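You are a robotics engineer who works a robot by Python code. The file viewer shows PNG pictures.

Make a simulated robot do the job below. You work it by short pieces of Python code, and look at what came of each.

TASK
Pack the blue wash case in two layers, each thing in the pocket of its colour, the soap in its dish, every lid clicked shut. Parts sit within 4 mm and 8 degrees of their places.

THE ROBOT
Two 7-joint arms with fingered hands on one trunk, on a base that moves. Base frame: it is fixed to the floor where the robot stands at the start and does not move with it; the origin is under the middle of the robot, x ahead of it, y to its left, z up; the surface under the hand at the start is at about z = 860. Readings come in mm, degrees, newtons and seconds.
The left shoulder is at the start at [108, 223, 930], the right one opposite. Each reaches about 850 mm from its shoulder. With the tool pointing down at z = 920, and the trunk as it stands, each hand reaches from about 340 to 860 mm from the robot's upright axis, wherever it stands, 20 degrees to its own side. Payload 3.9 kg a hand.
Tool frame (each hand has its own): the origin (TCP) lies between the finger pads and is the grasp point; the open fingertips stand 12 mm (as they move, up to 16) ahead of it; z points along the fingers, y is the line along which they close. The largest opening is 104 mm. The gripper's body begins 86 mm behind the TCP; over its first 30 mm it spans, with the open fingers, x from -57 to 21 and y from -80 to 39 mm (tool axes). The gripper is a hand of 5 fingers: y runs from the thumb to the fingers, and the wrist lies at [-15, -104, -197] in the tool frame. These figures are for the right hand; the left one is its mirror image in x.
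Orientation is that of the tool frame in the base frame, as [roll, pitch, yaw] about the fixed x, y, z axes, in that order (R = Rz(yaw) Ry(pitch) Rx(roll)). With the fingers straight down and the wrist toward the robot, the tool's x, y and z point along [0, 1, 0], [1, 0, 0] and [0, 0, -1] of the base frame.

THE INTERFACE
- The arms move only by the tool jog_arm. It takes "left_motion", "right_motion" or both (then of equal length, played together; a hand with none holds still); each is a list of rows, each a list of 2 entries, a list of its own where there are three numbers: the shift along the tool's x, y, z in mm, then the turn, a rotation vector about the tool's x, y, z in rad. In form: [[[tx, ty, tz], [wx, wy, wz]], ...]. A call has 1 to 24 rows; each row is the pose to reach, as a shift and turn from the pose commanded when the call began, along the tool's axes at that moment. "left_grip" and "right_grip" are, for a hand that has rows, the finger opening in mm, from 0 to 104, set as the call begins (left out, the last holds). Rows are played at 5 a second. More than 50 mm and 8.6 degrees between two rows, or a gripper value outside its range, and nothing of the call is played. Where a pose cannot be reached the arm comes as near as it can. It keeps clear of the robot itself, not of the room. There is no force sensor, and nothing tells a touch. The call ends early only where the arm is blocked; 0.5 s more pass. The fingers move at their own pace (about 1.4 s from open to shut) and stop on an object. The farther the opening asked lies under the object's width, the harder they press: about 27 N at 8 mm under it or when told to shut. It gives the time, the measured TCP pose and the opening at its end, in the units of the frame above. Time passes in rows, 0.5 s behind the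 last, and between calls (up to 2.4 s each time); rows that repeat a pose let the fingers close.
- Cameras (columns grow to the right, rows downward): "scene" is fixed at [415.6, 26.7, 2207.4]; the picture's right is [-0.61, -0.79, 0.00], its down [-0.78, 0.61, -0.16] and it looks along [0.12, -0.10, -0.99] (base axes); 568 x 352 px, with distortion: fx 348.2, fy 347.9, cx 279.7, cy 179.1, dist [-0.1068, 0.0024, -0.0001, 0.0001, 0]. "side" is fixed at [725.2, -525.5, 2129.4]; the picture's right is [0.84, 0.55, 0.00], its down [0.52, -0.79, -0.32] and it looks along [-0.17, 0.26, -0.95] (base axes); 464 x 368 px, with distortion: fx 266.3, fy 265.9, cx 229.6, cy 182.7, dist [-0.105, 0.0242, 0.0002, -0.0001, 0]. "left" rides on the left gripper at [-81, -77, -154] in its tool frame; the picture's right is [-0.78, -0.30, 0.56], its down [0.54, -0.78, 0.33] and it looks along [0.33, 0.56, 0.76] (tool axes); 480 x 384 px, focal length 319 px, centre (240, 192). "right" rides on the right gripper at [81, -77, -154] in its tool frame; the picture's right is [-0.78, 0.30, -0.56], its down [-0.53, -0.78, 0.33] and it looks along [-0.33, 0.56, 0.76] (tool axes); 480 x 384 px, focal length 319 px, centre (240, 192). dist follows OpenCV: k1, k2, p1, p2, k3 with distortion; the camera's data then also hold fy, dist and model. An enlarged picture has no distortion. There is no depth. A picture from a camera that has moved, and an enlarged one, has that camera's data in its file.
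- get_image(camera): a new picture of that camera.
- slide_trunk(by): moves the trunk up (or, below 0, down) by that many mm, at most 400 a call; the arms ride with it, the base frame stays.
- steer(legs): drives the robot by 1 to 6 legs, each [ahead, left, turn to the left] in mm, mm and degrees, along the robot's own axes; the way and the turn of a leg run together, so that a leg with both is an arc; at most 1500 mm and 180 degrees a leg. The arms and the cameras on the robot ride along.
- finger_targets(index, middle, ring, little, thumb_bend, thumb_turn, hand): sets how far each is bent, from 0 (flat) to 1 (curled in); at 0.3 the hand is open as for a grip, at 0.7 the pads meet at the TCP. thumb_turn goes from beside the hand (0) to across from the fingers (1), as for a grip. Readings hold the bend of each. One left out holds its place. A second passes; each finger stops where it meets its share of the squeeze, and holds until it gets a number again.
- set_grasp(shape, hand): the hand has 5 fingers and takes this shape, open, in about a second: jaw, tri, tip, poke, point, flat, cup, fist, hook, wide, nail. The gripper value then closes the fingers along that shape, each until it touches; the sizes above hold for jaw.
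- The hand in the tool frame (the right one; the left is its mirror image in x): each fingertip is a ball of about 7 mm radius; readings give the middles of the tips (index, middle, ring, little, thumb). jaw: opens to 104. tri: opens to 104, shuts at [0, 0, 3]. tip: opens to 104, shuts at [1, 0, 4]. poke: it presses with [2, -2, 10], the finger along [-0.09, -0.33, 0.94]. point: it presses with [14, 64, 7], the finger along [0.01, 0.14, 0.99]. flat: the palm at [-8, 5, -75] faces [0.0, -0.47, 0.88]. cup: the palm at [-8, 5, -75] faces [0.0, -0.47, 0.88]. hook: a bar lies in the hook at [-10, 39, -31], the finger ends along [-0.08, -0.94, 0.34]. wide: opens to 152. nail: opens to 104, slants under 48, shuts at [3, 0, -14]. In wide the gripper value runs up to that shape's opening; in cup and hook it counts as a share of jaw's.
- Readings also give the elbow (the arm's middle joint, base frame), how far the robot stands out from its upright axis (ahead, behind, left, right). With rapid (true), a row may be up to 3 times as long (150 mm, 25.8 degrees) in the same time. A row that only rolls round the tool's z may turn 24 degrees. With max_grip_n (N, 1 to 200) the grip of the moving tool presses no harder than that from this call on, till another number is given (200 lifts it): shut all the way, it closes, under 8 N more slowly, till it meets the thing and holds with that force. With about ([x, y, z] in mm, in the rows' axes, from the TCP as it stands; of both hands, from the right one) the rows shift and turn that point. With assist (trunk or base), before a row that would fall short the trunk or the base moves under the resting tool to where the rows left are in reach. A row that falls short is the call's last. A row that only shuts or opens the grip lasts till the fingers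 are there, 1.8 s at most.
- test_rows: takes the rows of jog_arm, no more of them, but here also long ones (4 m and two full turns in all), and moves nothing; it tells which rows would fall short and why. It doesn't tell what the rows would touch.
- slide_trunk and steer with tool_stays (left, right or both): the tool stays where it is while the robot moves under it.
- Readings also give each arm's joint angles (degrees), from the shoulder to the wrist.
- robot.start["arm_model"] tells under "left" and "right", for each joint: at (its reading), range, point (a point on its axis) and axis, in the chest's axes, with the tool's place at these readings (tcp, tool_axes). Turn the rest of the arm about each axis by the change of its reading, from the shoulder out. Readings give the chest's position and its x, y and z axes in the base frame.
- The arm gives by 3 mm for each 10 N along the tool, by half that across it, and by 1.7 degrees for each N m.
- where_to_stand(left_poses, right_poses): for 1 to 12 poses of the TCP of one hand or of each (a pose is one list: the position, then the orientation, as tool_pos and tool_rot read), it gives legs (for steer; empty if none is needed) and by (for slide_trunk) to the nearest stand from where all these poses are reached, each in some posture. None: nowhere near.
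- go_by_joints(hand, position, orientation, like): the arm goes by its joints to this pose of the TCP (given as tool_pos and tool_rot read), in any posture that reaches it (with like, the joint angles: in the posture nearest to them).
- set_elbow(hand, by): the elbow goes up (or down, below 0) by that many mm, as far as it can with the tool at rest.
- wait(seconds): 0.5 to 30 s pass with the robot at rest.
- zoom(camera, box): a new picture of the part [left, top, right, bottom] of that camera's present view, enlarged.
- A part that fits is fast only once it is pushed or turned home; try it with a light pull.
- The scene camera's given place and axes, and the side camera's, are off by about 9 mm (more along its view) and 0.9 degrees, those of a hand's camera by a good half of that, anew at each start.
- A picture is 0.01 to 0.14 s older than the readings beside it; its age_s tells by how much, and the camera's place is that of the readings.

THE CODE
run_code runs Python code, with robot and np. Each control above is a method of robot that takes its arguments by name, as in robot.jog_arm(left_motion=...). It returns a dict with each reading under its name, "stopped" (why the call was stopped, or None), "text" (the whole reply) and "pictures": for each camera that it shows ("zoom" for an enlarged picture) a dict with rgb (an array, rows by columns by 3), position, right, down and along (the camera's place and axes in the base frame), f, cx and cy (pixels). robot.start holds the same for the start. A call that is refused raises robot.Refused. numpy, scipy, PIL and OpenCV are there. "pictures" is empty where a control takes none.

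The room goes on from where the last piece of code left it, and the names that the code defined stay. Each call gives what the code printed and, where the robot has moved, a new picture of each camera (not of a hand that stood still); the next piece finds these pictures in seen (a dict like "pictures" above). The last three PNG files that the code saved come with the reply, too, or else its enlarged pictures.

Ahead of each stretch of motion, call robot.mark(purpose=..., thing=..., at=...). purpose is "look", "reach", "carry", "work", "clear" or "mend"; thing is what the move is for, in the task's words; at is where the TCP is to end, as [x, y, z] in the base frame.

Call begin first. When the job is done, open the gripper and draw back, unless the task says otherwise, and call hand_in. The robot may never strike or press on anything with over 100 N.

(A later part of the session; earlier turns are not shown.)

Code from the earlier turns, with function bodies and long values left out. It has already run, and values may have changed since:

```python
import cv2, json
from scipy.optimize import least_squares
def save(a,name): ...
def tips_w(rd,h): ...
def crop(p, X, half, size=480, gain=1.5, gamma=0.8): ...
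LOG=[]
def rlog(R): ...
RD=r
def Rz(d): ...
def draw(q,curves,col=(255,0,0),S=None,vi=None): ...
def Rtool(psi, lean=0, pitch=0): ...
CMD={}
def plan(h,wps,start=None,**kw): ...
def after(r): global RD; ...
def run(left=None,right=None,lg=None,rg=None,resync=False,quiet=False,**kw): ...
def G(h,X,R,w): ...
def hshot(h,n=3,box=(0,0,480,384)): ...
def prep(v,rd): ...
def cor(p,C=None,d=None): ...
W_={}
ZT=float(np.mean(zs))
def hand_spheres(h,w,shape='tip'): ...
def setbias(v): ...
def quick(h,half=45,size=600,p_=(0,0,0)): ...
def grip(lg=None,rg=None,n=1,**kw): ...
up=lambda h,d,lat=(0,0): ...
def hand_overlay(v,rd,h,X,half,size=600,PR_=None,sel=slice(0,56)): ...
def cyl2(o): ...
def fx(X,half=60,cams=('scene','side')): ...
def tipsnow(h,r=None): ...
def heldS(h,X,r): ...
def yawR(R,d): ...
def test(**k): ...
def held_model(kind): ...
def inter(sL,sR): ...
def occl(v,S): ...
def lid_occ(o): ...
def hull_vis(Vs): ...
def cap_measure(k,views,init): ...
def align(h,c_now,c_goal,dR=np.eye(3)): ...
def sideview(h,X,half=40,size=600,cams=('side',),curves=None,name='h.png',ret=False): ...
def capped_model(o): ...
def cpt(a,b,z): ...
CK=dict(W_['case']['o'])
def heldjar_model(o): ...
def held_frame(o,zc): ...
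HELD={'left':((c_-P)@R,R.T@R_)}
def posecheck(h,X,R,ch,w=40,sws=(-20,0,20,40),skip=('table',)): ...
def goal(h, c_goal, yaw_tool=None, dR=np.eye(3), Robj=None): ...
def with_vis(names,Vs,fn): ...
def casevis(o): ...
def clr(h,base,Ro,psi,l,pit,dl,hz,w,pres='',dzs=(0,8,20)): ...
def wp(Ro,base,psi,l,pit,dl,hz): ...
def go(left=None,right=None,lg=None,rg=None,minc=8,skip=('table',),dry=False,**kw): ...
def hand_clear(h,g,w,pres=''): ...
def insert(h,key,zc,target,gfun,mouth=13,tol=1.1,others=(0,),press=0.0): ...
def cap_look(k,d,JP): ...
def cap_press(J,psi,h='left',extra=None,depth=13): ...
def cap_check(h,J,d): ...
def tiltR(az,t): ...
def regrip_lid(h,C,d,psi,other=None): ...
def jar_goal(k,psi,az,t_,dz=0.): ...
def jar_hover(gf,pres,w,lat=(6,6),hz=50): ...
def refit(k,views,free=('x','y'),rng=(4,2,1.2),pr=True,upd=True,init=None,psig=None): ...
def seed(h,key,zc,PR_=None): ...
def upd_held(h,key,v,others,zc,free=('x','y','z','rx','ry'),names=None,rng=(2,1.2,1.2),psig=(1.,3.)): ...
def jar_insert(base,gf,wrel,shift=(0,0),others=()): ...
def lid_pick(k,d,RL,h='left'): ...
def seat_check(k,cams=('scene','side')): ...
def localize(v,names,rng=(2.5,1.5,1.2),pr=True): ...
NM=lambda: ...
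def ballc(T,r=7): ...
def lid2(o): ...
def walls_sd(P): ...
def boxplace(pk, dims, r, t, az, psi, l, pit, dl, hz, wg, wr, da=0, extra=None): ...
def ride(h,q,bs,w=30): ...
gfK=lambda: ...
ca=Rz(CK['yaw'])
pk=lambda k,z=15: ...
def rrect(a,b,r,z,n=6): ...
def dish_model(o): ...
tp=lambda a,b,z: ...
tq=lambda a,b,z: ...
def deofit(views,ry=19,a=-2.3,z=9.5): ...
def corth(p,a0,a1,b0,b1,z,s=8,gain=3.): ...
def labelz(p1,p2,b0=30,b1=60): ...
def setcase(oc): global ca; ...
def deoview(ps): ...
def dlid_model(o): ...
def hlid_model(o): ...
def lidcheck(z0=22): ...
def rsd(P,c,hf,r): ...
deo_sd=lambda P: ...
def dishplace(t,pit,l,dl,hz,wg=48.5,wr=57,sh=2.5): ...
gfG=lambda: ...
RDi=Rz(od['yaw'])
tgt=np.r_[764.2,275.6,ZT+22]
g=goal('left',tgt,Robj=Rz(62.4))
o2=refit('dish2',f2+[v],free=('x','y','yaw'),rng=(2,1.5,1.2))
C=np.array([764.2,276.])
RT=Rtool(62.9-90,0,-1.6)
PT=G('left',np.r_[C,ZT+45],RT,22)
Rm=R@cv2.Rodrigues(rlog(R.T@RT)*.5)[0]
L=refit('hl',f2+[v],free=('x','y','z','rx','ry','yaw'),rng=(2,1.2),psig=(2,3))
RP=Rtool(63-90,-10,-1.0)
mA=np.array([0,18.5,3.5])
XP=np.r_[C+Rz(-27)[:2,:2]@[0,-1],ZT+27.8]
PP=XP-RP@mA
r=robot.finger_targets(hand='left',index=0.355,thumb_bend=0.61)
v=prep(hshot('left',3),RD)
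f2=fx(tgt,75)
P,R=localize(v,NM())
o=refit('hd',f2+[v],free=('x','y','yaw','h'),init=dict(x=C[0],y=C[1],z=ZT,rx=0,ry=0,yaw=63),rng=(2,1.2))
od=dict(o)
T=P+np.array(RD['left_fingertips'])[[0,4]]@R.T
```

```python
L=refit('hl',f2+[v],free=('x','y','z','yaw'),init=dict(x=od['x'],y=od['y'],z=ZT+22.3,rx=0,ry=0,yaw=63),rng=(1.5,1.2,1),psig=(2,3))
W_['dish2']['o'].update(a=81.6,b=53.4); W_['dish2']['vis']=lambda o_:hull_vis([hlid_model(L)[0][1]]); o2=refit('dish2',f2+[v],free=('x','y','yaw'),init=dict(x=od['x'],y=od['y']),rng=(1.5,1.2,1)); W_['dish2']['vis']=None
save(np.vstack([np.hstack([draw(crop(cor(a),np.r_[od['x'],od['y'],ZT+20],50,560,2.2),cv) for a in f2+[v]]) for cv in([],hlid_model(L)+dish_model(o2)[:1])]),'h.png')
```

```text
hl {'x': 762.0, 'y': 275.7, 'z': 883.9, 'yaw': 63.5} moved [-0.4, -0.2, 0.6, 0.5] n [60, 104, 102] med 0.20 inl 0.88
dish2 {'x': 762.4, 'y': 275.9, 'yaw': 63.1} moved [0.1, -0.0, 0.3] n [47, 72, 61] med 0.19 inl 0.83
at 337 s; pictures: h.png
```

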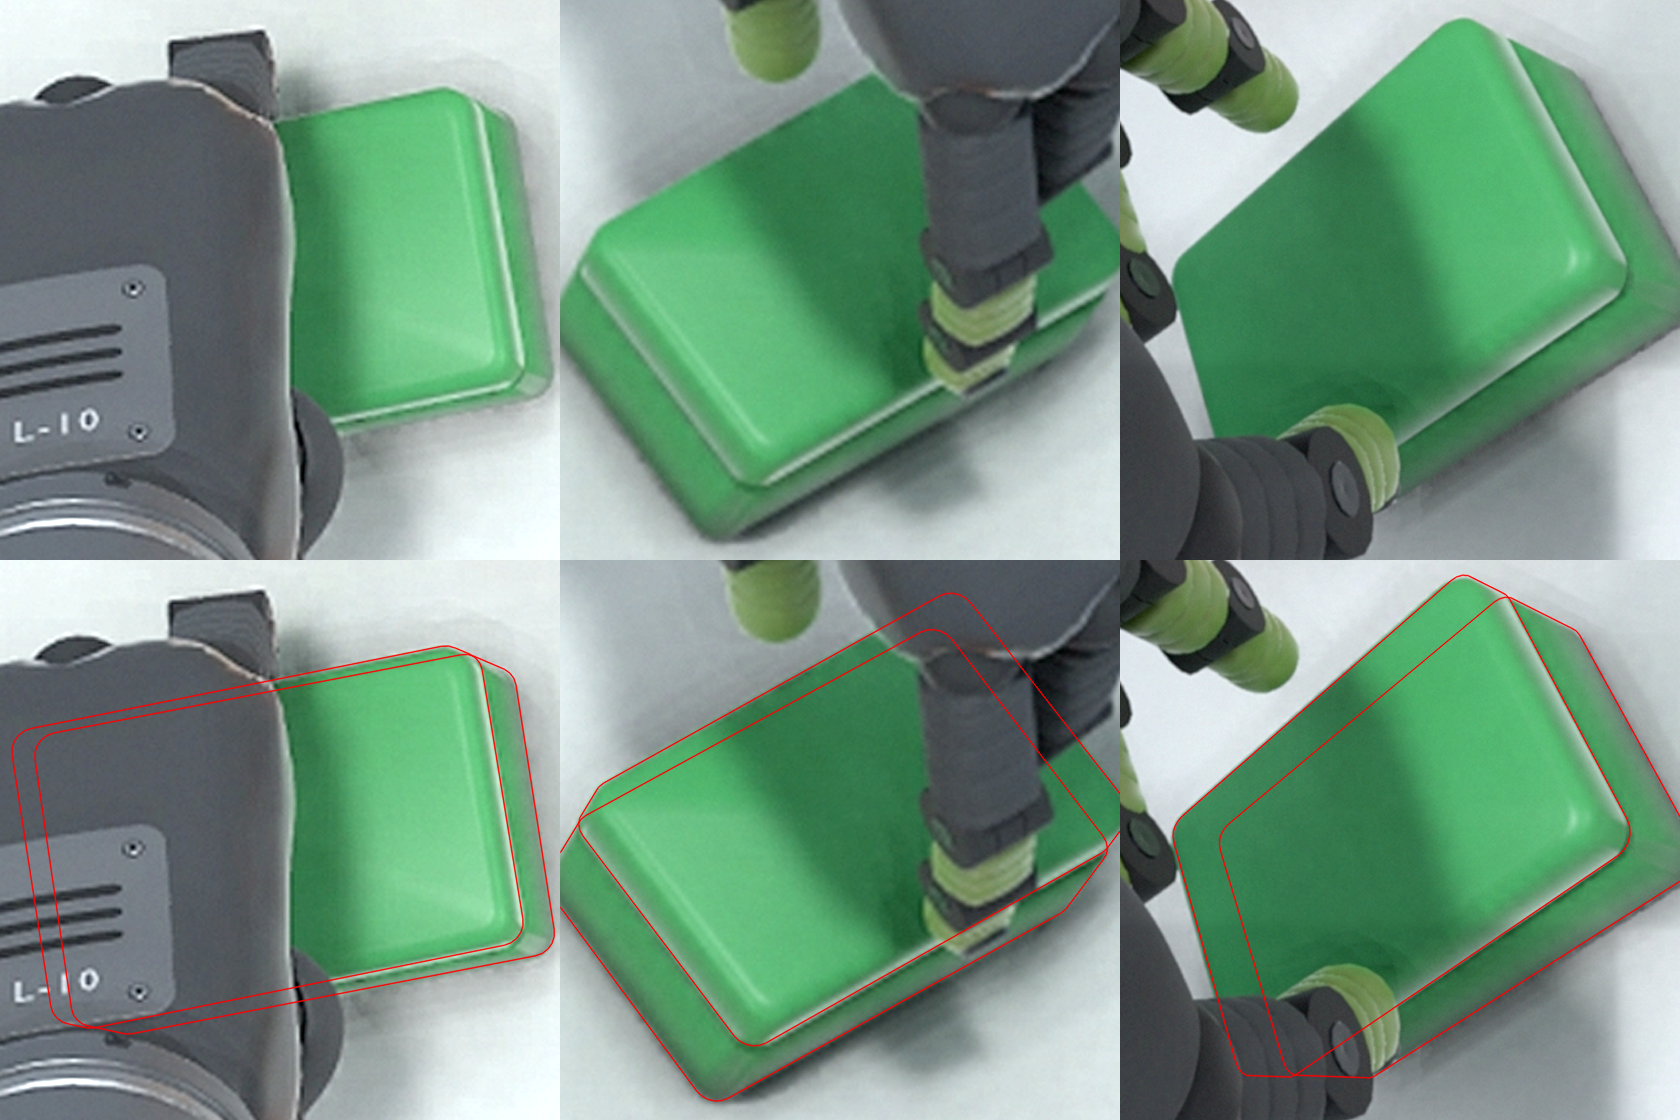

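```python
od.update(x=762.2,y=275.8,yaw=63.2,h=33.7); W_['hd']['o']=dict(od)
r=robot.finger_targets(hand='left',index=0.33,thumb_bend=0.57); after(r); print(r['left_bend'],r['left_fingertips'][0],r['left_fingertips'][4])
Ti=np.array([-6.3,50.5,4.2]); Tt=np.array([0,-12.5,3.0])
def pinchR(psi_line,lean,Ti,Tt):
    f=lambda x:(lambda d:[np.degrees(np.arctan2(d[1],d[0]))-psi_line,d[2]])(Rtool(x[0],lean,x[1])@(Ti-Tt))
    x=least_squares(f,[psi_line,0]).x; return Rtool(x[0],lean,x[1]),x
Ti=np.array([-6.3,r['left_fingertips'][0][1],4.3]); Tt=np.array([0,Ti[1]-63.,3.0])
RP,x=pinchR(od['yaw']-90,-8,Ti,Tt); print(x)
Rd=Rz(od['yaw']-90); XI=np.array([od['x'],od['y'],ZT+28.8])+Rd@[26.7+8.3,-1,0]; PP=XI-RP@Ti
run(left=plan('left',[(PP+[0,0,12],RP,6),(PP,RP)],v0=6,v1=3,acc=3,vmax=8))
v=prep(hshot('left',3),RD); f2=fx(tgt,75); P,R=localize(v,NM()); T=P+np.array(RD['left_fingertips'])[[0,4]]@R.T; print((T-[od['x'],od['y'],ZT])@Rd)
save(np.hstack([draw(crop(cor(a),tgt+[0,0,5],60,560,2.2),hlid_model(od)+ballc(T)) for a in f2+[v]]),'h.png')
```

```text
[0.32, 0.93, 0.95, 0.96, 0.48, 1.0] [-6.0, 56.7, 4.1] [1.0, -26.3, 3.6]
[-21.3  -2. ]
t 339.6 left [742.8, 285.1, 893.8] err [0.7 0.1 0.8] [-0.  -0.3  0.5] w 68.3 q [ 46.  91. -80. 120.  27. -38.  62.] elb [ 468.  513. 1243.] chest z 1248.6
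left loc ['paste', 'case', 'bar1'] n 270 med 0.10 true [742.7 285.4 894. ] -cmd [0.6 0.4 1. ] [ 0.1 -0.3  0.2] -read [-0.1  0.3  0.2]
[[ 35.6  -0.   31.7]
 [-47.9  -1.3  28.5]]
at 340 s; pictures: scene, left, side, h.png
```

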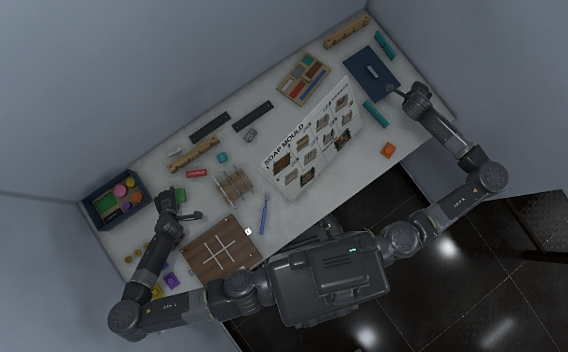

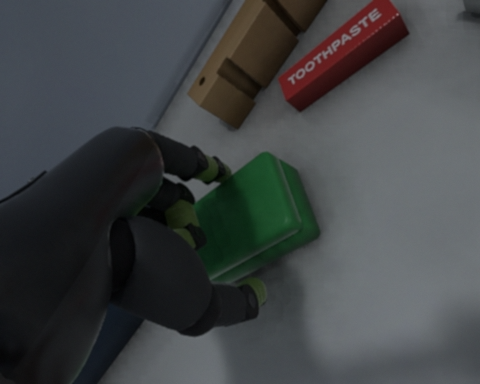

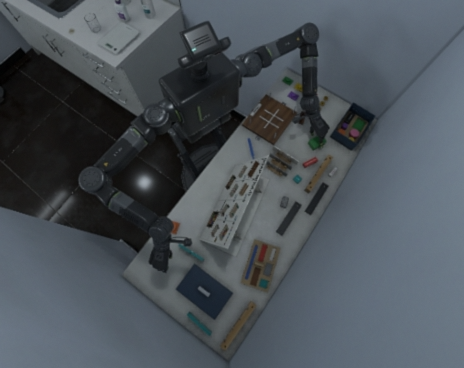

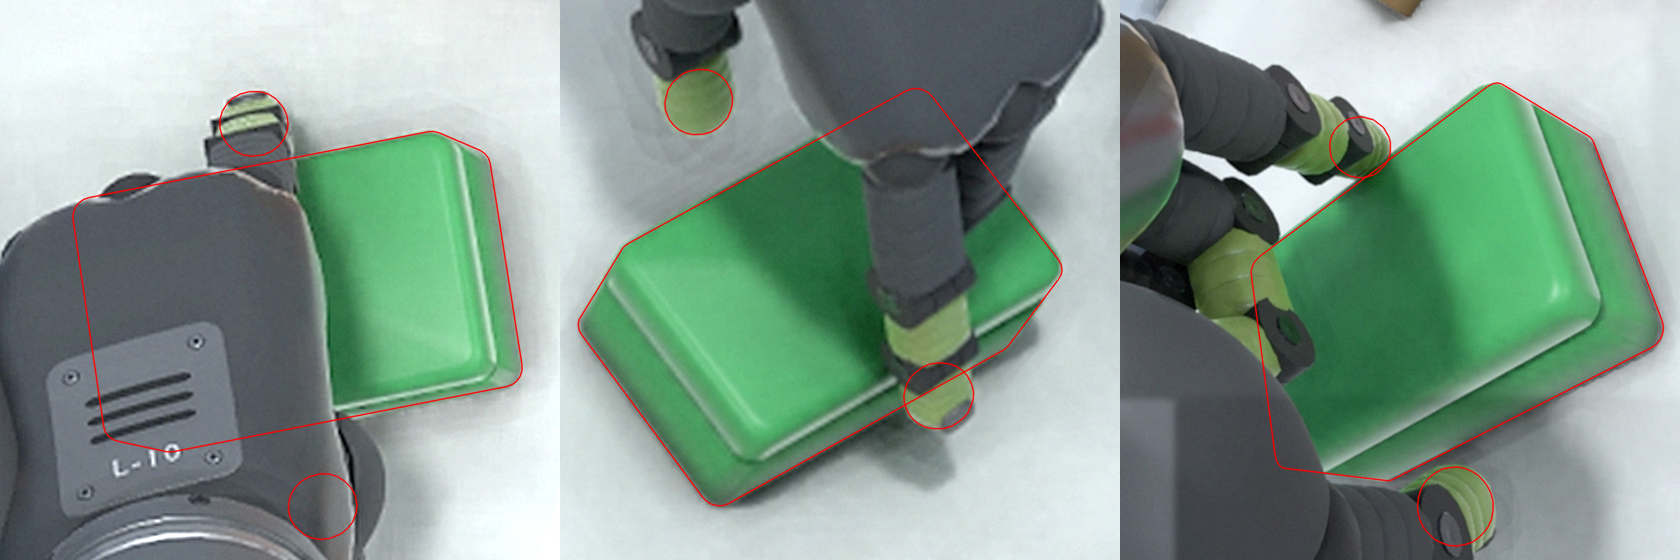

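```python
print(RD['left_bend'],RD['left_fingertips'],RD['left_gripper_width']); print([l for l in RD['text'].split('\n') if 'left' in l][:8])
```

```text
[0.31, 0.93, 0.95, 0.96, 0.47, 1.0] [[-6.0, 57.0, 2.7], [8.9, -4.1, -46.4], [25.4, -7.0, -55.0], [35.2, -8.1, -61.4], [1.0, -26.3, 3.6]] 68.3
['left_tool_pos: [742.8, 285.1, 893.8]', 'left_tool_rot: [177.7, -8.1, 69.5]', 'left_gripper_width: 68.3', 'left_shape: fingers', 'left_bend: [0.31, 0.93, 0.95, 0.96, 0.47, 1.0]', 'left_fingertips: [[-6.0, 57.0, 2.7], [8.9, -4.1, -46.4], [25.4, -7.0, -55.0], [35.2, -8.1, -61.4], [1.0, -26.3, 3.6]]', 'left_joint angles: [45.6, 90.9, -79.5, 119.9, 26.7, -38.2, 61.5]', 'left_elbow: [467.6, 512.7, 1243.3]']
at 340 s; pictures: none, as the robot has not moved
```

```python
setbias(v); RP,x=pinchR(od['yaw']-90,-8,np.array([-6.2,48.5,4.3]),np.array([0.3,-14.5,3.2])); print(x)
PP=np.array([od['x'],od['y'],ZT+28.8])+Rd@[31.5,-1,0]-RP@np.array([-6.2,48.5,4.3])
run(left=[(PP,RP)],max_grip_n=14)
r=robot.finger_targets(hand='left',index=0.47,thumb_bend=0.75); after(r); print(r['left_bend'],r['left_fingertips'][0],r['left_fingertips'][4],r['left_gripper_width'])
v=prep(hshot('left',3),RD); f2=fx(tgt,75); P,R=localize(v,NM()); o=refit('hd',f2+[v],free=('x','y','yaw'),rng=(2,1.2)); T=P+np.array(RD['left_fingertips'])[[0,4]]@R.T; print((T-[o['x'],o['y'],ZT])@Rz(o['yaw']-90))
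HELD['left']=((np.array([o['x'],o['y'],ZT])-P)@R,R.T@Rz(o['yaw']))
save(np.hstack([draw(crop(cor(a),tgt+[0,0,5],60,560,2.2),hlid_model(o)+ballc(T)) for a in f2+[v]]),'h.png')
```

```text
[-21.1  -1.8]
t 340.3 left [747.4, 282.9, 891.5] err [ 0.9 -0.5 -1.9] [-0.2  0.3  0.1] w 67.2 q [ 46.  90. -79. 119.  29. -38.  60.] elb [ 467.  510. 1237.] chest z 1248.6
[0.22, 0.93, 0.95, 0.96, 0.8, 1.0] [-9.3, 70.4, -1.9] [2.2, 3.7, -1.5] 52.6
left loc ['paste', 'case', 'bar1'] n 275 med 0.10 true [746.4 283.1 892.7] -cmd [-0.  -0.3 -0.8] [0.  0.4 0.1] -read [0.  0.2 2.2]
hd {'x': 764.6, 'y': 275.6, 'yaw': 65.1} moved [2.4, -0.2, 1.9] n [21, 35, 29] med 0.46 inl 0.56
[[ 51.2  -5.5  34. ]
 [-16.1   1.4  33.5]]
at 342 s; pictures: scene, left, side, h.png
```

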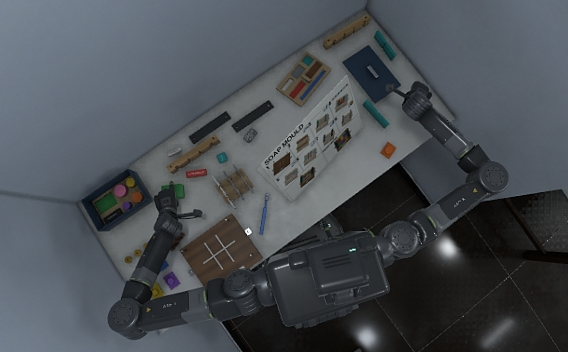

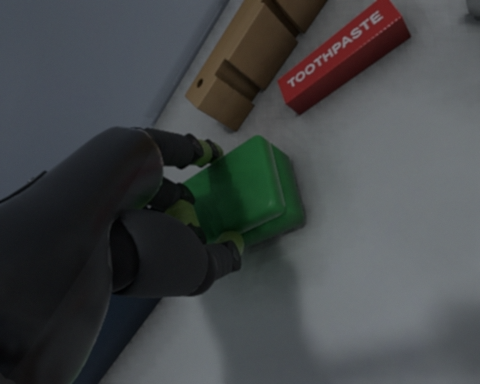

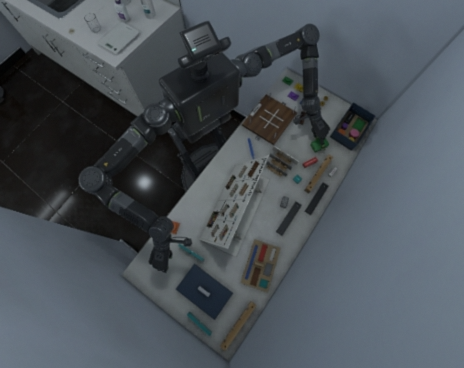

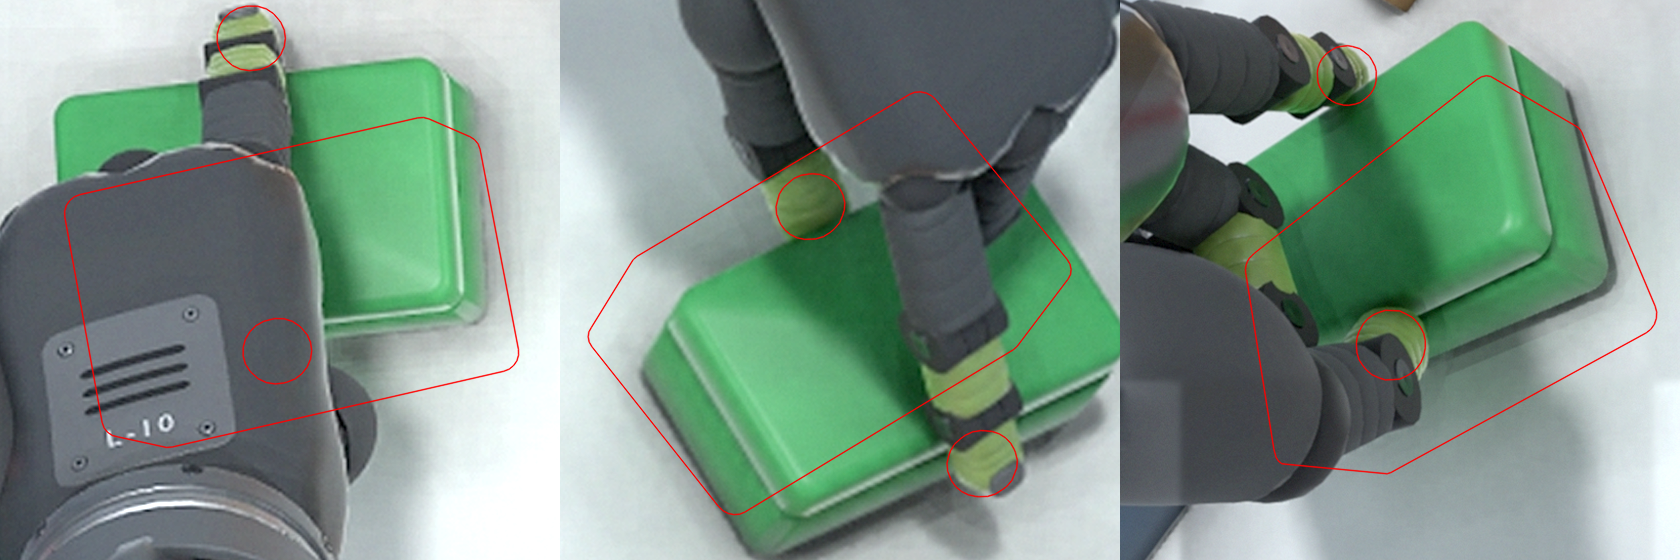

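```python
c0=np.array([od['x'],od['y'],0])+Rd@[19.5,-1,0]
for z0 in(0,4):
    o=refit('hd',f2+[v],free=('x','y','z','rx','ry','yaw'),init=dict(x=c0[0],y=c0[1],z=ZT+z0,rx=0,ry=0,yaw=58),rng=(6,4,2,1.2),psig=(4,6),upd=False)
c2,R_=held_frame(o,27); print('base',c2-[0,0,ZT],'lowest',hlid_model(o)[0][1][:,2].min()-ZT,'tips',((T-c2)@R_).round(1))
save(np.hstack([draw(crop(cor(a),c2+[0,0,20],66,560,2.2),hlid_model(o)+ballc(T)) for a in f2+[v]]),'h.png')
```

```text
hd {'x': 779.7, 'y': 268.8, 'z': 865.2, 'rx': 1.4, 'ry': -1.1, 'yaw': 58.4} moved [0.6, 2.7, 4.1, 1.4, -1.1, 0.4] n [90, 108, 79] med 0.19 inl 0.81
hd {'x': 779.7, 'y': 268.8, 'z': 865.2, 'rx': 1.3, 'ry': -1.1, 'yaw': 58.4} moved [0.6, 2.7, 0.1, 1.3, -1.1, 0.4] n [90, 109, 79] med 0.20 inl 0.81
base [780.2 269.4   4.1] lowest 2.87304333530426 tips [[ -1.5 -35.1  29.8]
 [ -2.5  32.6  29.6]]
at 342 s; pictures: h.png
```

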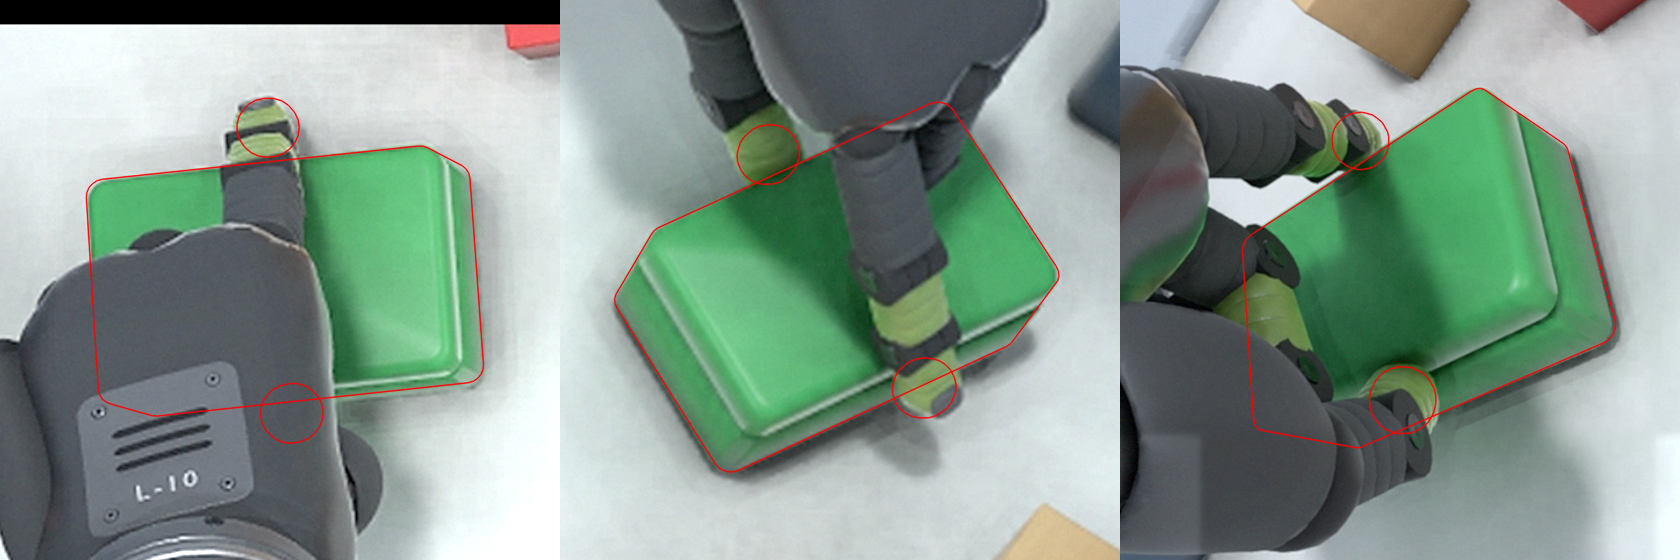

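```python
setbias(v); robot.mark(purpose='mend',thing='soap dish',at=[765,279,893])
run(left=[up('left',-2),up('left',-3.8)])
r=robot.finger_targets(hand='left',thumb_bend=0.63,index=0.24); after(r); print(r['left_bend'],r['left_fingertips'][0],r['left_fingertips'][4],r['left_gripper_width'])
v=prep(hshot('left',3),RD); f2=fx(c2,75); P,R=localize(v,NM()); setbias(v)
o=refit('hd',f2+[v],free=('x','y','yaw'),init=dict(x=c2[0],y=c2[1],z=ZT,rx=0,ry=0,yaw=58.4),rng=(4,2,1.2)); od=dict(o); Rd=Rz(od['yaw']-90)
T=P+np.array(RD['left_fingertips'])[[0,4]]@R.T; print((T-[o['x'],o['y'],ZT])@Rd)
save(np.hstack([draw(crop(cor(a),c2+[0,0,20],66,560,2.2),hlid_model(o)+ballc(T)) for a in f2+[v]]),'h.png')
```

```text
t 342.5 left [746.0, 281.2, 889.0] err [-0.4 -1.9  0.1] [-0.2 -0.1  0.1] w 54.6 q [ 46.  90. -79. 118.  28. -38.  60.] elb [ 468.  512. 1237.] chest z 1248.6
[0.24, 0.93, 0.95, 0.96, 0.46, 1.0] [-6.6, 67.7, -1.4] [-2.0, -18.8, 3.9] 70.6
left loc ['paste', 'case', 'bar1'] n 267 med 0.10 true [746.2 283.  889.1] -cmd [-0.2 -0.1  0.3] [ 0. -0.  0.] -read [0.4 1.5 0.4]
hd {'x': 777.4, 'y': 268.3, 'yaw': 56.1} moved [-2.9, -1.1, -2.3] n [61, 64, 59] med 0.50 inl 0.51
[[ 33.4   3.4  30.3]
 [-51.9 -10.8  23.4]]
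at 344 s; pictures: scene, left, side, h.png
```

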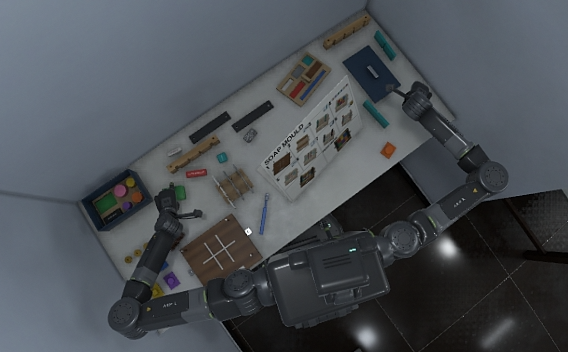

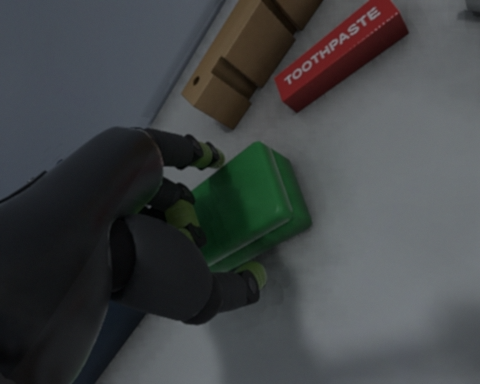

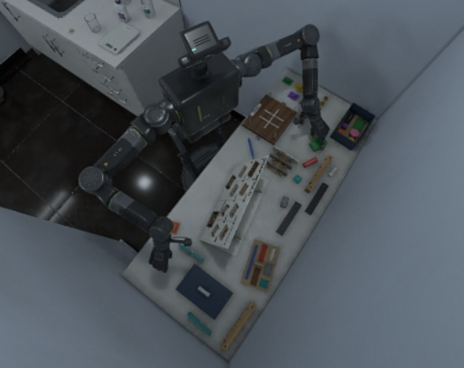

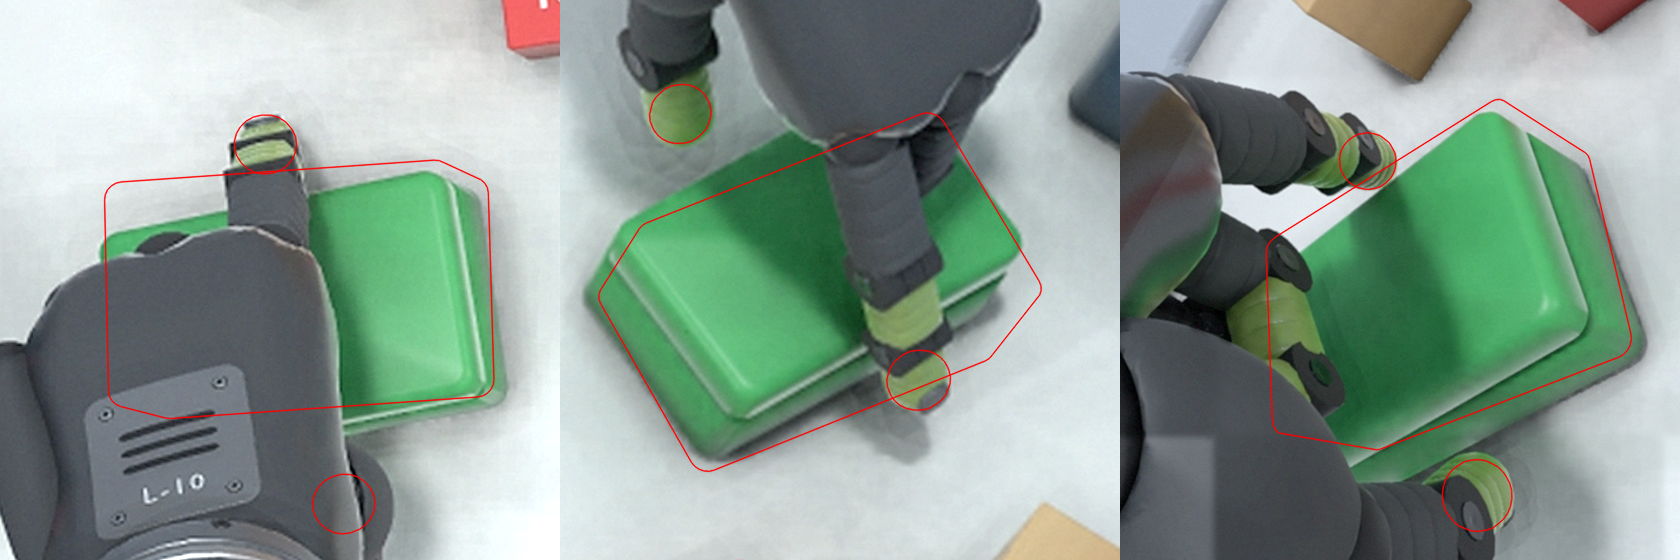

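```python
import inspect
f2=fx([773,269,ZT+20],80); v=prep(hshot('left',3),RD)
o=refit('hd',f2+[v],free=('x','y','yaw'),init=dict(x=773,y=269,z=ZT,rx=0,ry=0,yaw=65),rng=(6,4,2,1.2))
print(o)
from PIL import Image
ims=[draw(cor(p),W_['hd']['mod'](o)) if False else p['rgb'] for p in f2+[v]]
print([i.shape for i in ims])
save(v['rgb'],'h.png')
```

```text
hd {'x': 771.1, 'y': 271.5, 'yaw': 63.3} moved [-1.9, 2.5, -1.7] n [80, 109, 51] med 0.29 inl 0.64
{'x': 771.1048252376369, 'y': 271.47721025514625, 'z': np.float64(861.0608581734688), 'yaw': 63.34693913593131, 'rx': 0, 'ry': 0, 'a': 81.42347413133135, 'b': 53.08501202513774, 'h': 33.7, 'zc': 27}
[(351, 568, 3), (374, 464, 3), (1117, 1396, 3)]
at 344 s; pictures: h.png
```

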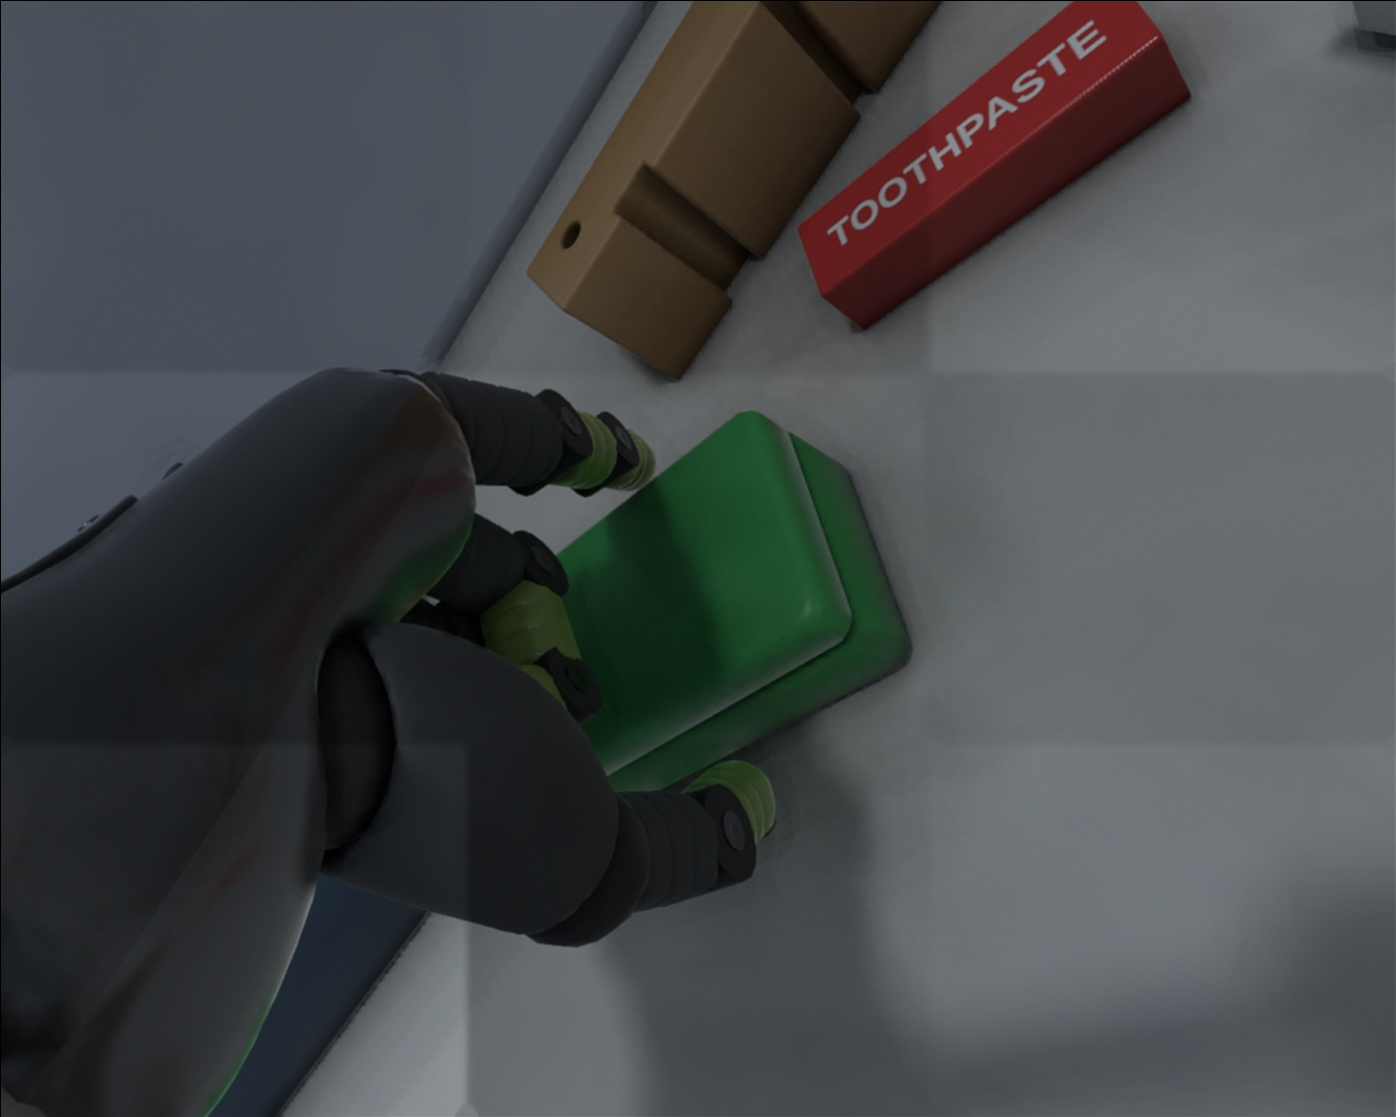

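```python
print(CK)
localize(v,NM()); o=refit('hd',f2+[v],free=('x','y','yaw'),rng=(2,1.2,1.2))
X=[o['x'],o['y'],ZT+20]; T=tips_w(RD,'left')[[0,4]]
ims=[draw(crop(cor(p),X,65,520),W_['hd']['mod'](o)+ballc(T)) for p in f2+[v]]
save(np.hstack(ims),'h.png'); tipsnow('left')
```

```text
{'x': 882.0512338832165, 'y': 459.741619153054, 'yaw': -3.757134749402742, 'zi': 894.7059749704565, 'zr': 958.7742896387574, 'zl': 917.0, 'zf': 884.0, 'A': 131.5573033859718, 'B': 206.0, 'BL': 201.5224599862935, 'AO': 141.5424312831139, 'BO': 221.59968128537108, 'ga': 27.682374043945018, 'gb': 55.55450751678748, 'gw': 56.9669386195445, 'gl': 84.98775129145702, 'ka': -36.14669939585335, 'kb': 55.60491013024518, 'kw': 32.895334845645294, 'kl': 80.96034949011552, 'pa': 30.75725372078657, 'pb': -27.41349190441182, 'pd': 51.07365400867222, 'ua': -34.170480364885684, 'ub': -18.36773206329462, 'ud': 33.00075944849442, 'oa': -31.075495677731997, 'ob': -69.32551845282997, 'od': 44.91398906546632, 'ya': 33.794288667900375, 'yb': -78.30177610458124, 'yd': 39.26956043705978, 'z0': 878.7121805145878, 'hi': 14.77238960406829, 'hr': 79.56905003034721, 'z': np.float64(861.0608581734688)}
left loc ['paste', 'case', 'bar1'] n 267 med 0.10 true [746.2 283.  889.1] -cmd [-0.  0.  0.] [-0. -0. -0.] -read [0.4 1.5 0.4]
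hd {'x': 771.1, 'y': 271.4, 'yaw': 63.3} moved [0.0, -0.1, -0.0] n [79, 109, 81] med 0.31 inl 0.64
left tips [-6.6, 67.7, -1.4] [-2.0, -18.8, 3.9] sep 86.8 mid [767.2 268.9 887.6] h [30. 23.]
at 344 s; pictures: h.png
```

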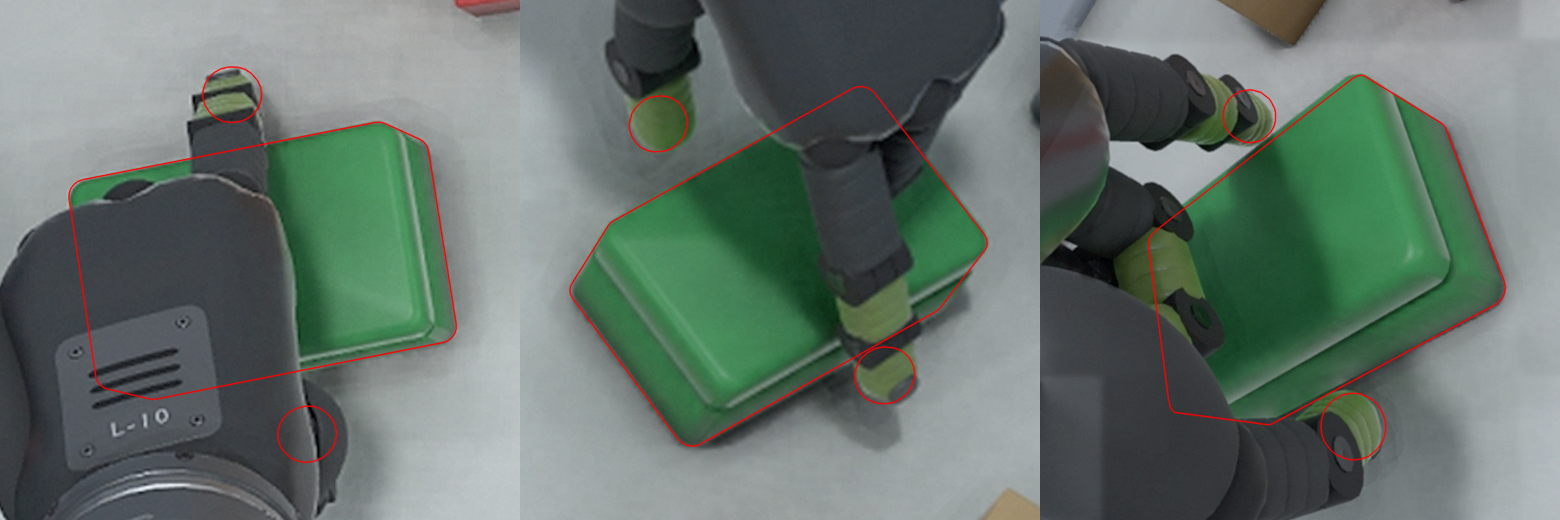

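```python
for r in LOG[-14:]:
    print(r['clock'],r['left_shape'],r['left_bend'],r['left_fingertips'][0],r['left_fingertips'][4],r['left_gripper_width'],np.round(r['left_tool_pos']))
o=W_['hd']['o']; Rd=Rz(o['yaw']-90); c0=np.array([o['x'],o['y'],ZT])
P,R=CMD['left']
for t in (RD['left_fingertips'][0],RD['left_fingertips'][4]): print(((P+R@t-c0)@Rd).round(1))
```

```text
325.2 tip [0.53, 1.0, 1.0, 1.0, 0.51, 1.0] [0.9, 28.9, 4.1] [0.4, -34.3, 3.6] 46.7 [765. 273. 920.]
326.5 tip [0.52, 1.0, 1.0, 1.0, 0.5, 1.0] [-0.5, 28.0, 3.9] [1.1, -34.4, 3.2] 47.0 [767. 272. 896.]
327.7 tip [0.53, 1.0, 1.0, 1.0, 0.52, 1.0] [0.7, 29.5, 4.7] [1.1, -34.4, 3.2] 47.2 [766. 272. 890.]
329.6 tip [0.46, 0.93, 0.95, 0.96, 0.46, 1.0] [-0.3, 37.7, 4.2] [0.0, -39.7, 2.8] 62.5 [764. 272. 889.]
330.7 tip [0.46, 0.93, 0.95, 0.96, 0.46, 1.0] [-0.3, 37.7, 4.2] [0.0, -39.7, 2.8] 62.5 [764. 275. 909.]
333.6 tip [0.62, 0.93, 0.95, 0.96, 0.61, 1.0] [-0.3, 17.6, 4.1] [1.4, -18.0, 2.1] 23.4 [764. 274. 907.]
335.5 tip [0.61, 0.93, 0.95, 0.96, 0.62, 1.0] [-0.4, 18.0, 3.9] [-0.1, -19.2, 3.4] 22.9 [748. 283. 915.]
336.8 fingers [0.38, 0.93, 0.95, 0.96, 0.62, 1.0] [-6.3, 47.1, 4.5] [-0.1, -19.2, 3.4] 52.1 [748. 283. 915.]
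337.7 fingers [0.32, 0.93, 0.95, 0.96, 0.48, 1.0] [-6.0, 56.7, 4.1] [1.0, -26.3, 3.6] 67.8 [748. 283. 915.]
339.6 fingers [0.31, 0.93, 0.95, 0.96, 0.47, 1.0] [-6.0, 57.0, 2.7] [1.0, -26.3, 3.6] 68.3 [743. 285. 894.]
340.3 fingers [0.32, 0.93, 0.95, 0.96, 0.47, 1.0] [-6.0, 55.8, 3.4] [1.0, -26.3, 3.6] 67.2 [747. 283. 892.]
341.6 fingers [0.22, 0.93, 0.95, 0.96, 0.8, 1.0] [-9.3, 70.4, -1.9] [2.2, 3.7, -1.5] 52.6 [746. 283. 890.]
342.5 fingers [0.23, 0.93, 0.95, 0.96, 0.82, 1.0] [-7.4, 68.7, -2.0] [-0.6, -0.3, 0.8] 54.6 [746. 281. 889.]
343.8 fingers [0.24, 0.93, 0.95, 0.96, 0.46, 1.0] [-6.6, 67.7, -1.4] [-2.0, -18.8, 3.9] 70.6 [746. 282. 889.]
[40.5 -0.8 30.3]
[-45.9  -4.1  23.4]
at 344 s; pictures: none, as the robot has not moved
```

```python
def hs_asym(h,Ti,Tt):
    a=hand_spheres(h,2*(Ti[1]-7.5)); b=hand_spheres(h,2*(-Tt[1]-7.5)); S=a.copy(); S[13:30]=b[13:30]
    S[:13,0]+=np.linspace(Ti[0]-a[0,0],0,13)*1.0; S[13:30,0]+=np.linspace(Tt[0]-b[13,0],0,17); return S
o=W_['hd']['o']; Rd=Rz(o['yaw']-90); c0=np.array([o['x'],o['y'],ZT])
Ti=np.array([-6.2,44.5,4.4]); Tt=np.array([-1.5,-18.8,3.9])
for lean in(-5,-8,-11):
    Rg,xx=pinchR(o['yaw']-90,lean,Ti,Tt); Pg=c0+Rd@[-33.2,0,29]-Rg@Tt
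    Hh=((c0+Rd@[-1.5,0,0]-Pg)@Rg,Rg.T@Rz(o['yaw'])); HELD['left']=Hh
    for t in(5,7,9):
        Ro=ca@tiltR(180,t)@Rz(90); g=goal('left',cpt(CK['ga']-0.3,CK['gb'],5+26.7*np.sin(np.radians(t))),Robj=Ro)
        S=hs_asym('left',Ti,Tt); Pc=(g[0]+S[:,:3]@g[1].T-cpt(0,0,0))@ca; d=np.minimum(walls_sd(Pc),deo_sd(Pc))-S[:,3]
        print(lean,t,xx.round(1),d[[0,4,8,12,13,17,21]].round(1),'rest',d[30:].min().round(1),d[30:].argmin()+30)
print(CMD['left'][0],Pg)
```

```text
-5 5 [-22.5  -0.8] [ 2.3  1.9  5.4 36.8 11.3 19.5 25.6] rest 5.1 56
-5 7 [-22.5  -0.8] [ 3.5  3.6  7.9 40.2 10.4 18.5 22.8] rest 5.7 56
-5 9 [-22.5  -0.8] [ 4.6  5.3 10.5 43.6  9.5 17.5 20.1] rest 6.2 56
-8 5 [-22.5  -1. ] [ 2.3  1.9  5.4 36.3 11.3 19.3 25.6] rest 8.5 56
-8 7 [-22.5  -1. ] [ 3.5  3.6  7.9 39.7 10.4 18.3 22.8] rest 9.1 56
-8 9 [-22.5  -1. ] [ 4.6  5.3 10.5 43.1  9.5 17.3 20.1] rest 9.6 56
-11 5 [-22.6  -1.3] [ 2.3  1.9  5.4 35.7 11.3 19.1 25.6] rest 12.0 56
-11 7 [-22.6  -1.3] [ 3.5  3.6  7.9 39.1 10.4 18.  22.8] rest 12.5 56
-11 9 [-22.6  -1.3] [ 4.6  5.3 10.4 42.4  9.5 17.1 20.2] rest 13.0 56
[746.2 283.  889.1] [759.  279.8 894.6]
at 344 s; pictures: none, as the robot has not moved
```

```python
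Rg,xx=pinchR(o['yaw']-90,-8,Ti,Tt); Pg=c0+Rd@[-33.2,0,29]-Rg@Tt
robot.mark(purpose='reach',thing='soap dish',at=Pg.round(1).tolist())
r=go(left=plan('left',[(Pg,Rg)],v0=7,v1=4),minc=-50,max_grip_n=30)
r=robot.finger_targets(hand='left',index=0.47); after(r); tipsnow('left'); print(r['left_bend'])
f2=fx([773,269,ZT+20],80); v=prep(hshot('left',2),RD); localize(v,NM()); setbias(v)
o=refit('hd',f2+[v],free=('x','y','yaw'),rng=(4,2,1.2))
Rd=Rz(o['yaw']-90); c0=np.array([o['x'],o['y'],ZT]); P,R=CMD['left']
for t in (RD['left_fingertips'][0],RD['left_fingertips'][4]): print(((P+R@t-c0)@Rd).round(1))
X=[o['x'],o['y'],ZT+20]; T=tips_w(RD,'left')[[0,4]]
save(np.hstack([draw(crop(cor(p),X,65,520),W_['hd']['mod'](o)+ballc(T)) for p in f2+[v]]),'h.png')
```

```text
left rows 3 ikerr 0.1 jm 25 q [ 47.  89. -78. 117.  34. -38.  54.] elb [ 476.  509. 1233.] | hand-caseN 39@1, hand-caseR 39@1, hand-bar1 44@2, arm-wallL 53@0, hand-pin1 92@0
t 344.8 left [757.8, 279.5, 892.6] err [-1.3 -0.5 -1.9] [-0.4 -0.3  0.1] w 69.7 q [ 47.  89. -78. 116.  33. -38.  55.] elb [ 474.  507. 1233.] chest z 1248.6
left tips [-6.0, 41.3, 4.1] [2.3, -22.6, 3.5] sep 64.4 mid [766.1 274.6 888.8] h [27.8 27.8]
[0.43, 0.93, 0.95, 0.96, 0.59, 1.0]
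left loc ['paste', 'balm', 'case', 'bar1'] n 296 med 0.08 true [758.8 280.  893.9] -cmd [-0.3 -0.  -0.5] [-0.4 -0.5  0.1] -read [0.9 0.6 1.3]
hd {'x': 768.8, 'y': 274.3, 'yaw': 59.9} moved [-2.3, 2.9, -3.4] n [43, 77, 60] med 0.41 inl 0.58
[30.2  0.1 29.2]
[-34.2  -0.4  29.1]
at 346 s; pictures: scene, left, side, h.png
```

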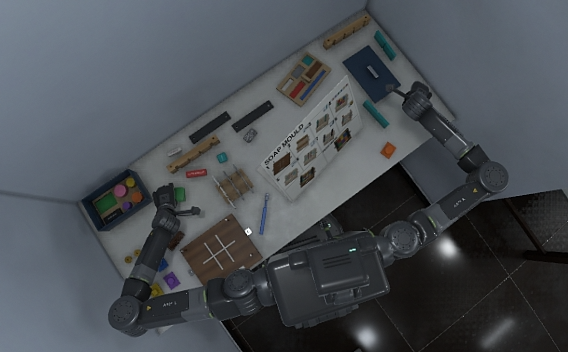

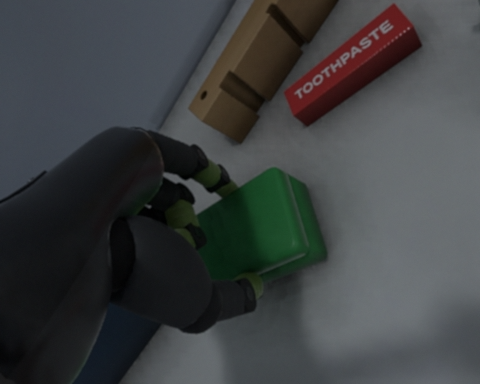

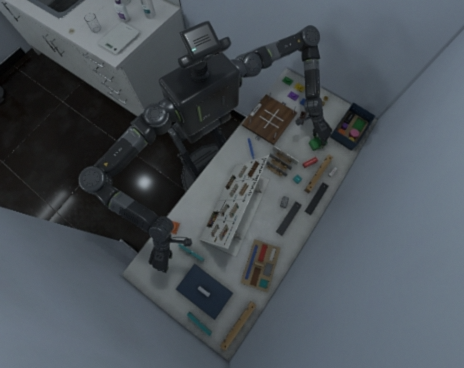

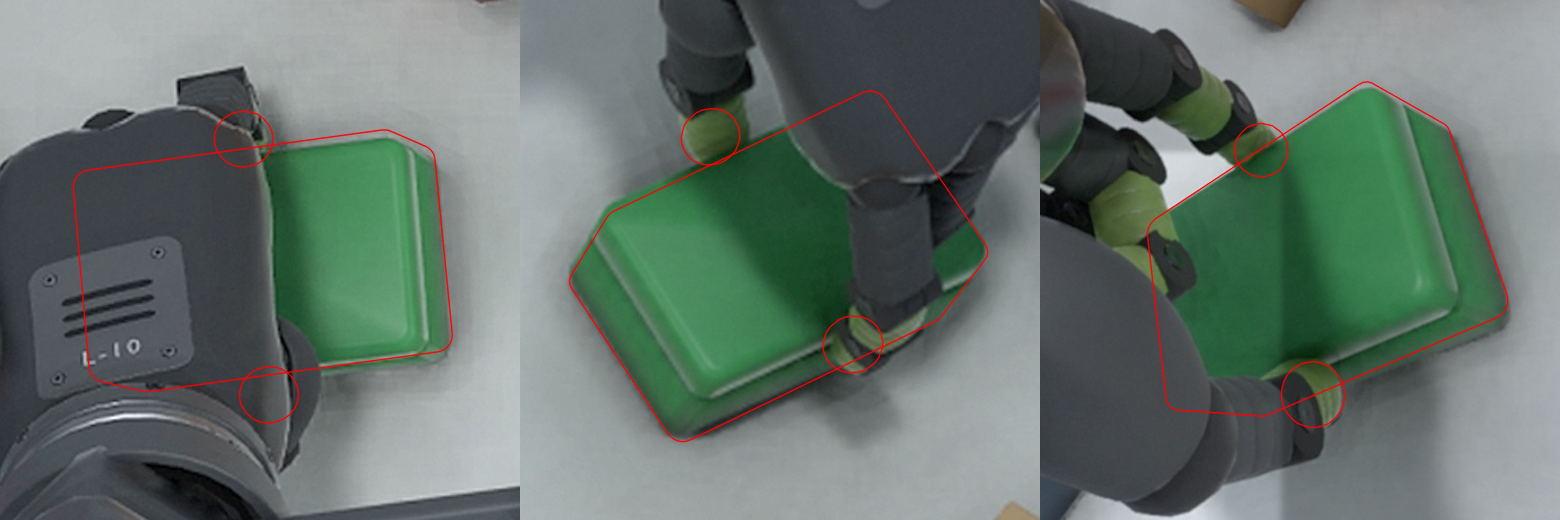

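```python
v=prep(hshot('left',3),RD); localize(v,NM())
best=[]
for t0 in(0,4,8):
    rv=Rz(o['yaw']-90)@[0,-t0,0]
    oo=refit('hd',f2+[v],free=('x','y','z','rx','ry','yaw'),init=dict(rx=rv[0],ry=rv[1],z=ZT+t0*0.46,x=768.8-t0*.2,y=274.3+t0*.1),rng=(3,2,1.2,1.2),upd=False); best.append(oo)
oo=best[1]; W_['hd']['o']=oo
c_,R_=held_frame(oo,27); print(c_-[0,0,ZT], np.degrees(rlog(Rz(oo['yaw']-90).T@R_@Rz(-90))).round(1))
X=[oo['x'],oo['y'],ZT+20]
save(np.hstack([draw(crop(cor(p),X,60,520),W_['hd']['mod'](oo)+ballc(T)) for p in f2+[v]]),'h.png')
```

```text
left loc ['paste', 'balm', 'case', 'bar1'] n 305 med 0.10 true [759.4 279.9 894.2] -cmd [ 0.6 -0.   0.2] [ 0.1  0.  -0.2] -read [1.5 0.5 1.6]
hd {'x': 767.8, 'y': 274.8, 'z': 861.5, 'rx': -0.1, 'ry': -1.0, 'yaw': 58.3} moved [-1.0, 0.5, 0.4, -0.1, -1.0, -1.7] n [57, 102, 78] med 0.21 inl 0.82
hd {'x': 767.8, 'y': 274.7, 'z': 861.5, 'rx': 0.0, 'ry': -1.1, 'yaw': 58.2} moved [-0.2, 0.0, -1.4, 2.0, 2.4, -1.7] n [56, 102, 79] med 0.21 inl 0.83
hd {'x': 767.8, 'y': 274.8, 'z': 861.5, 'rx': -0.0, 'ry': -1.1, 'yaw': 58.2} moved [0.6, -0.3, -3.2, 4.0, 5.8, -1.7] n [56, 102, 79] med 0.20 inl 0.80
[768.3 274.8   0.4] [ 0.6 -0.9  0. ]
at 346 s; pictures: h.png
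```

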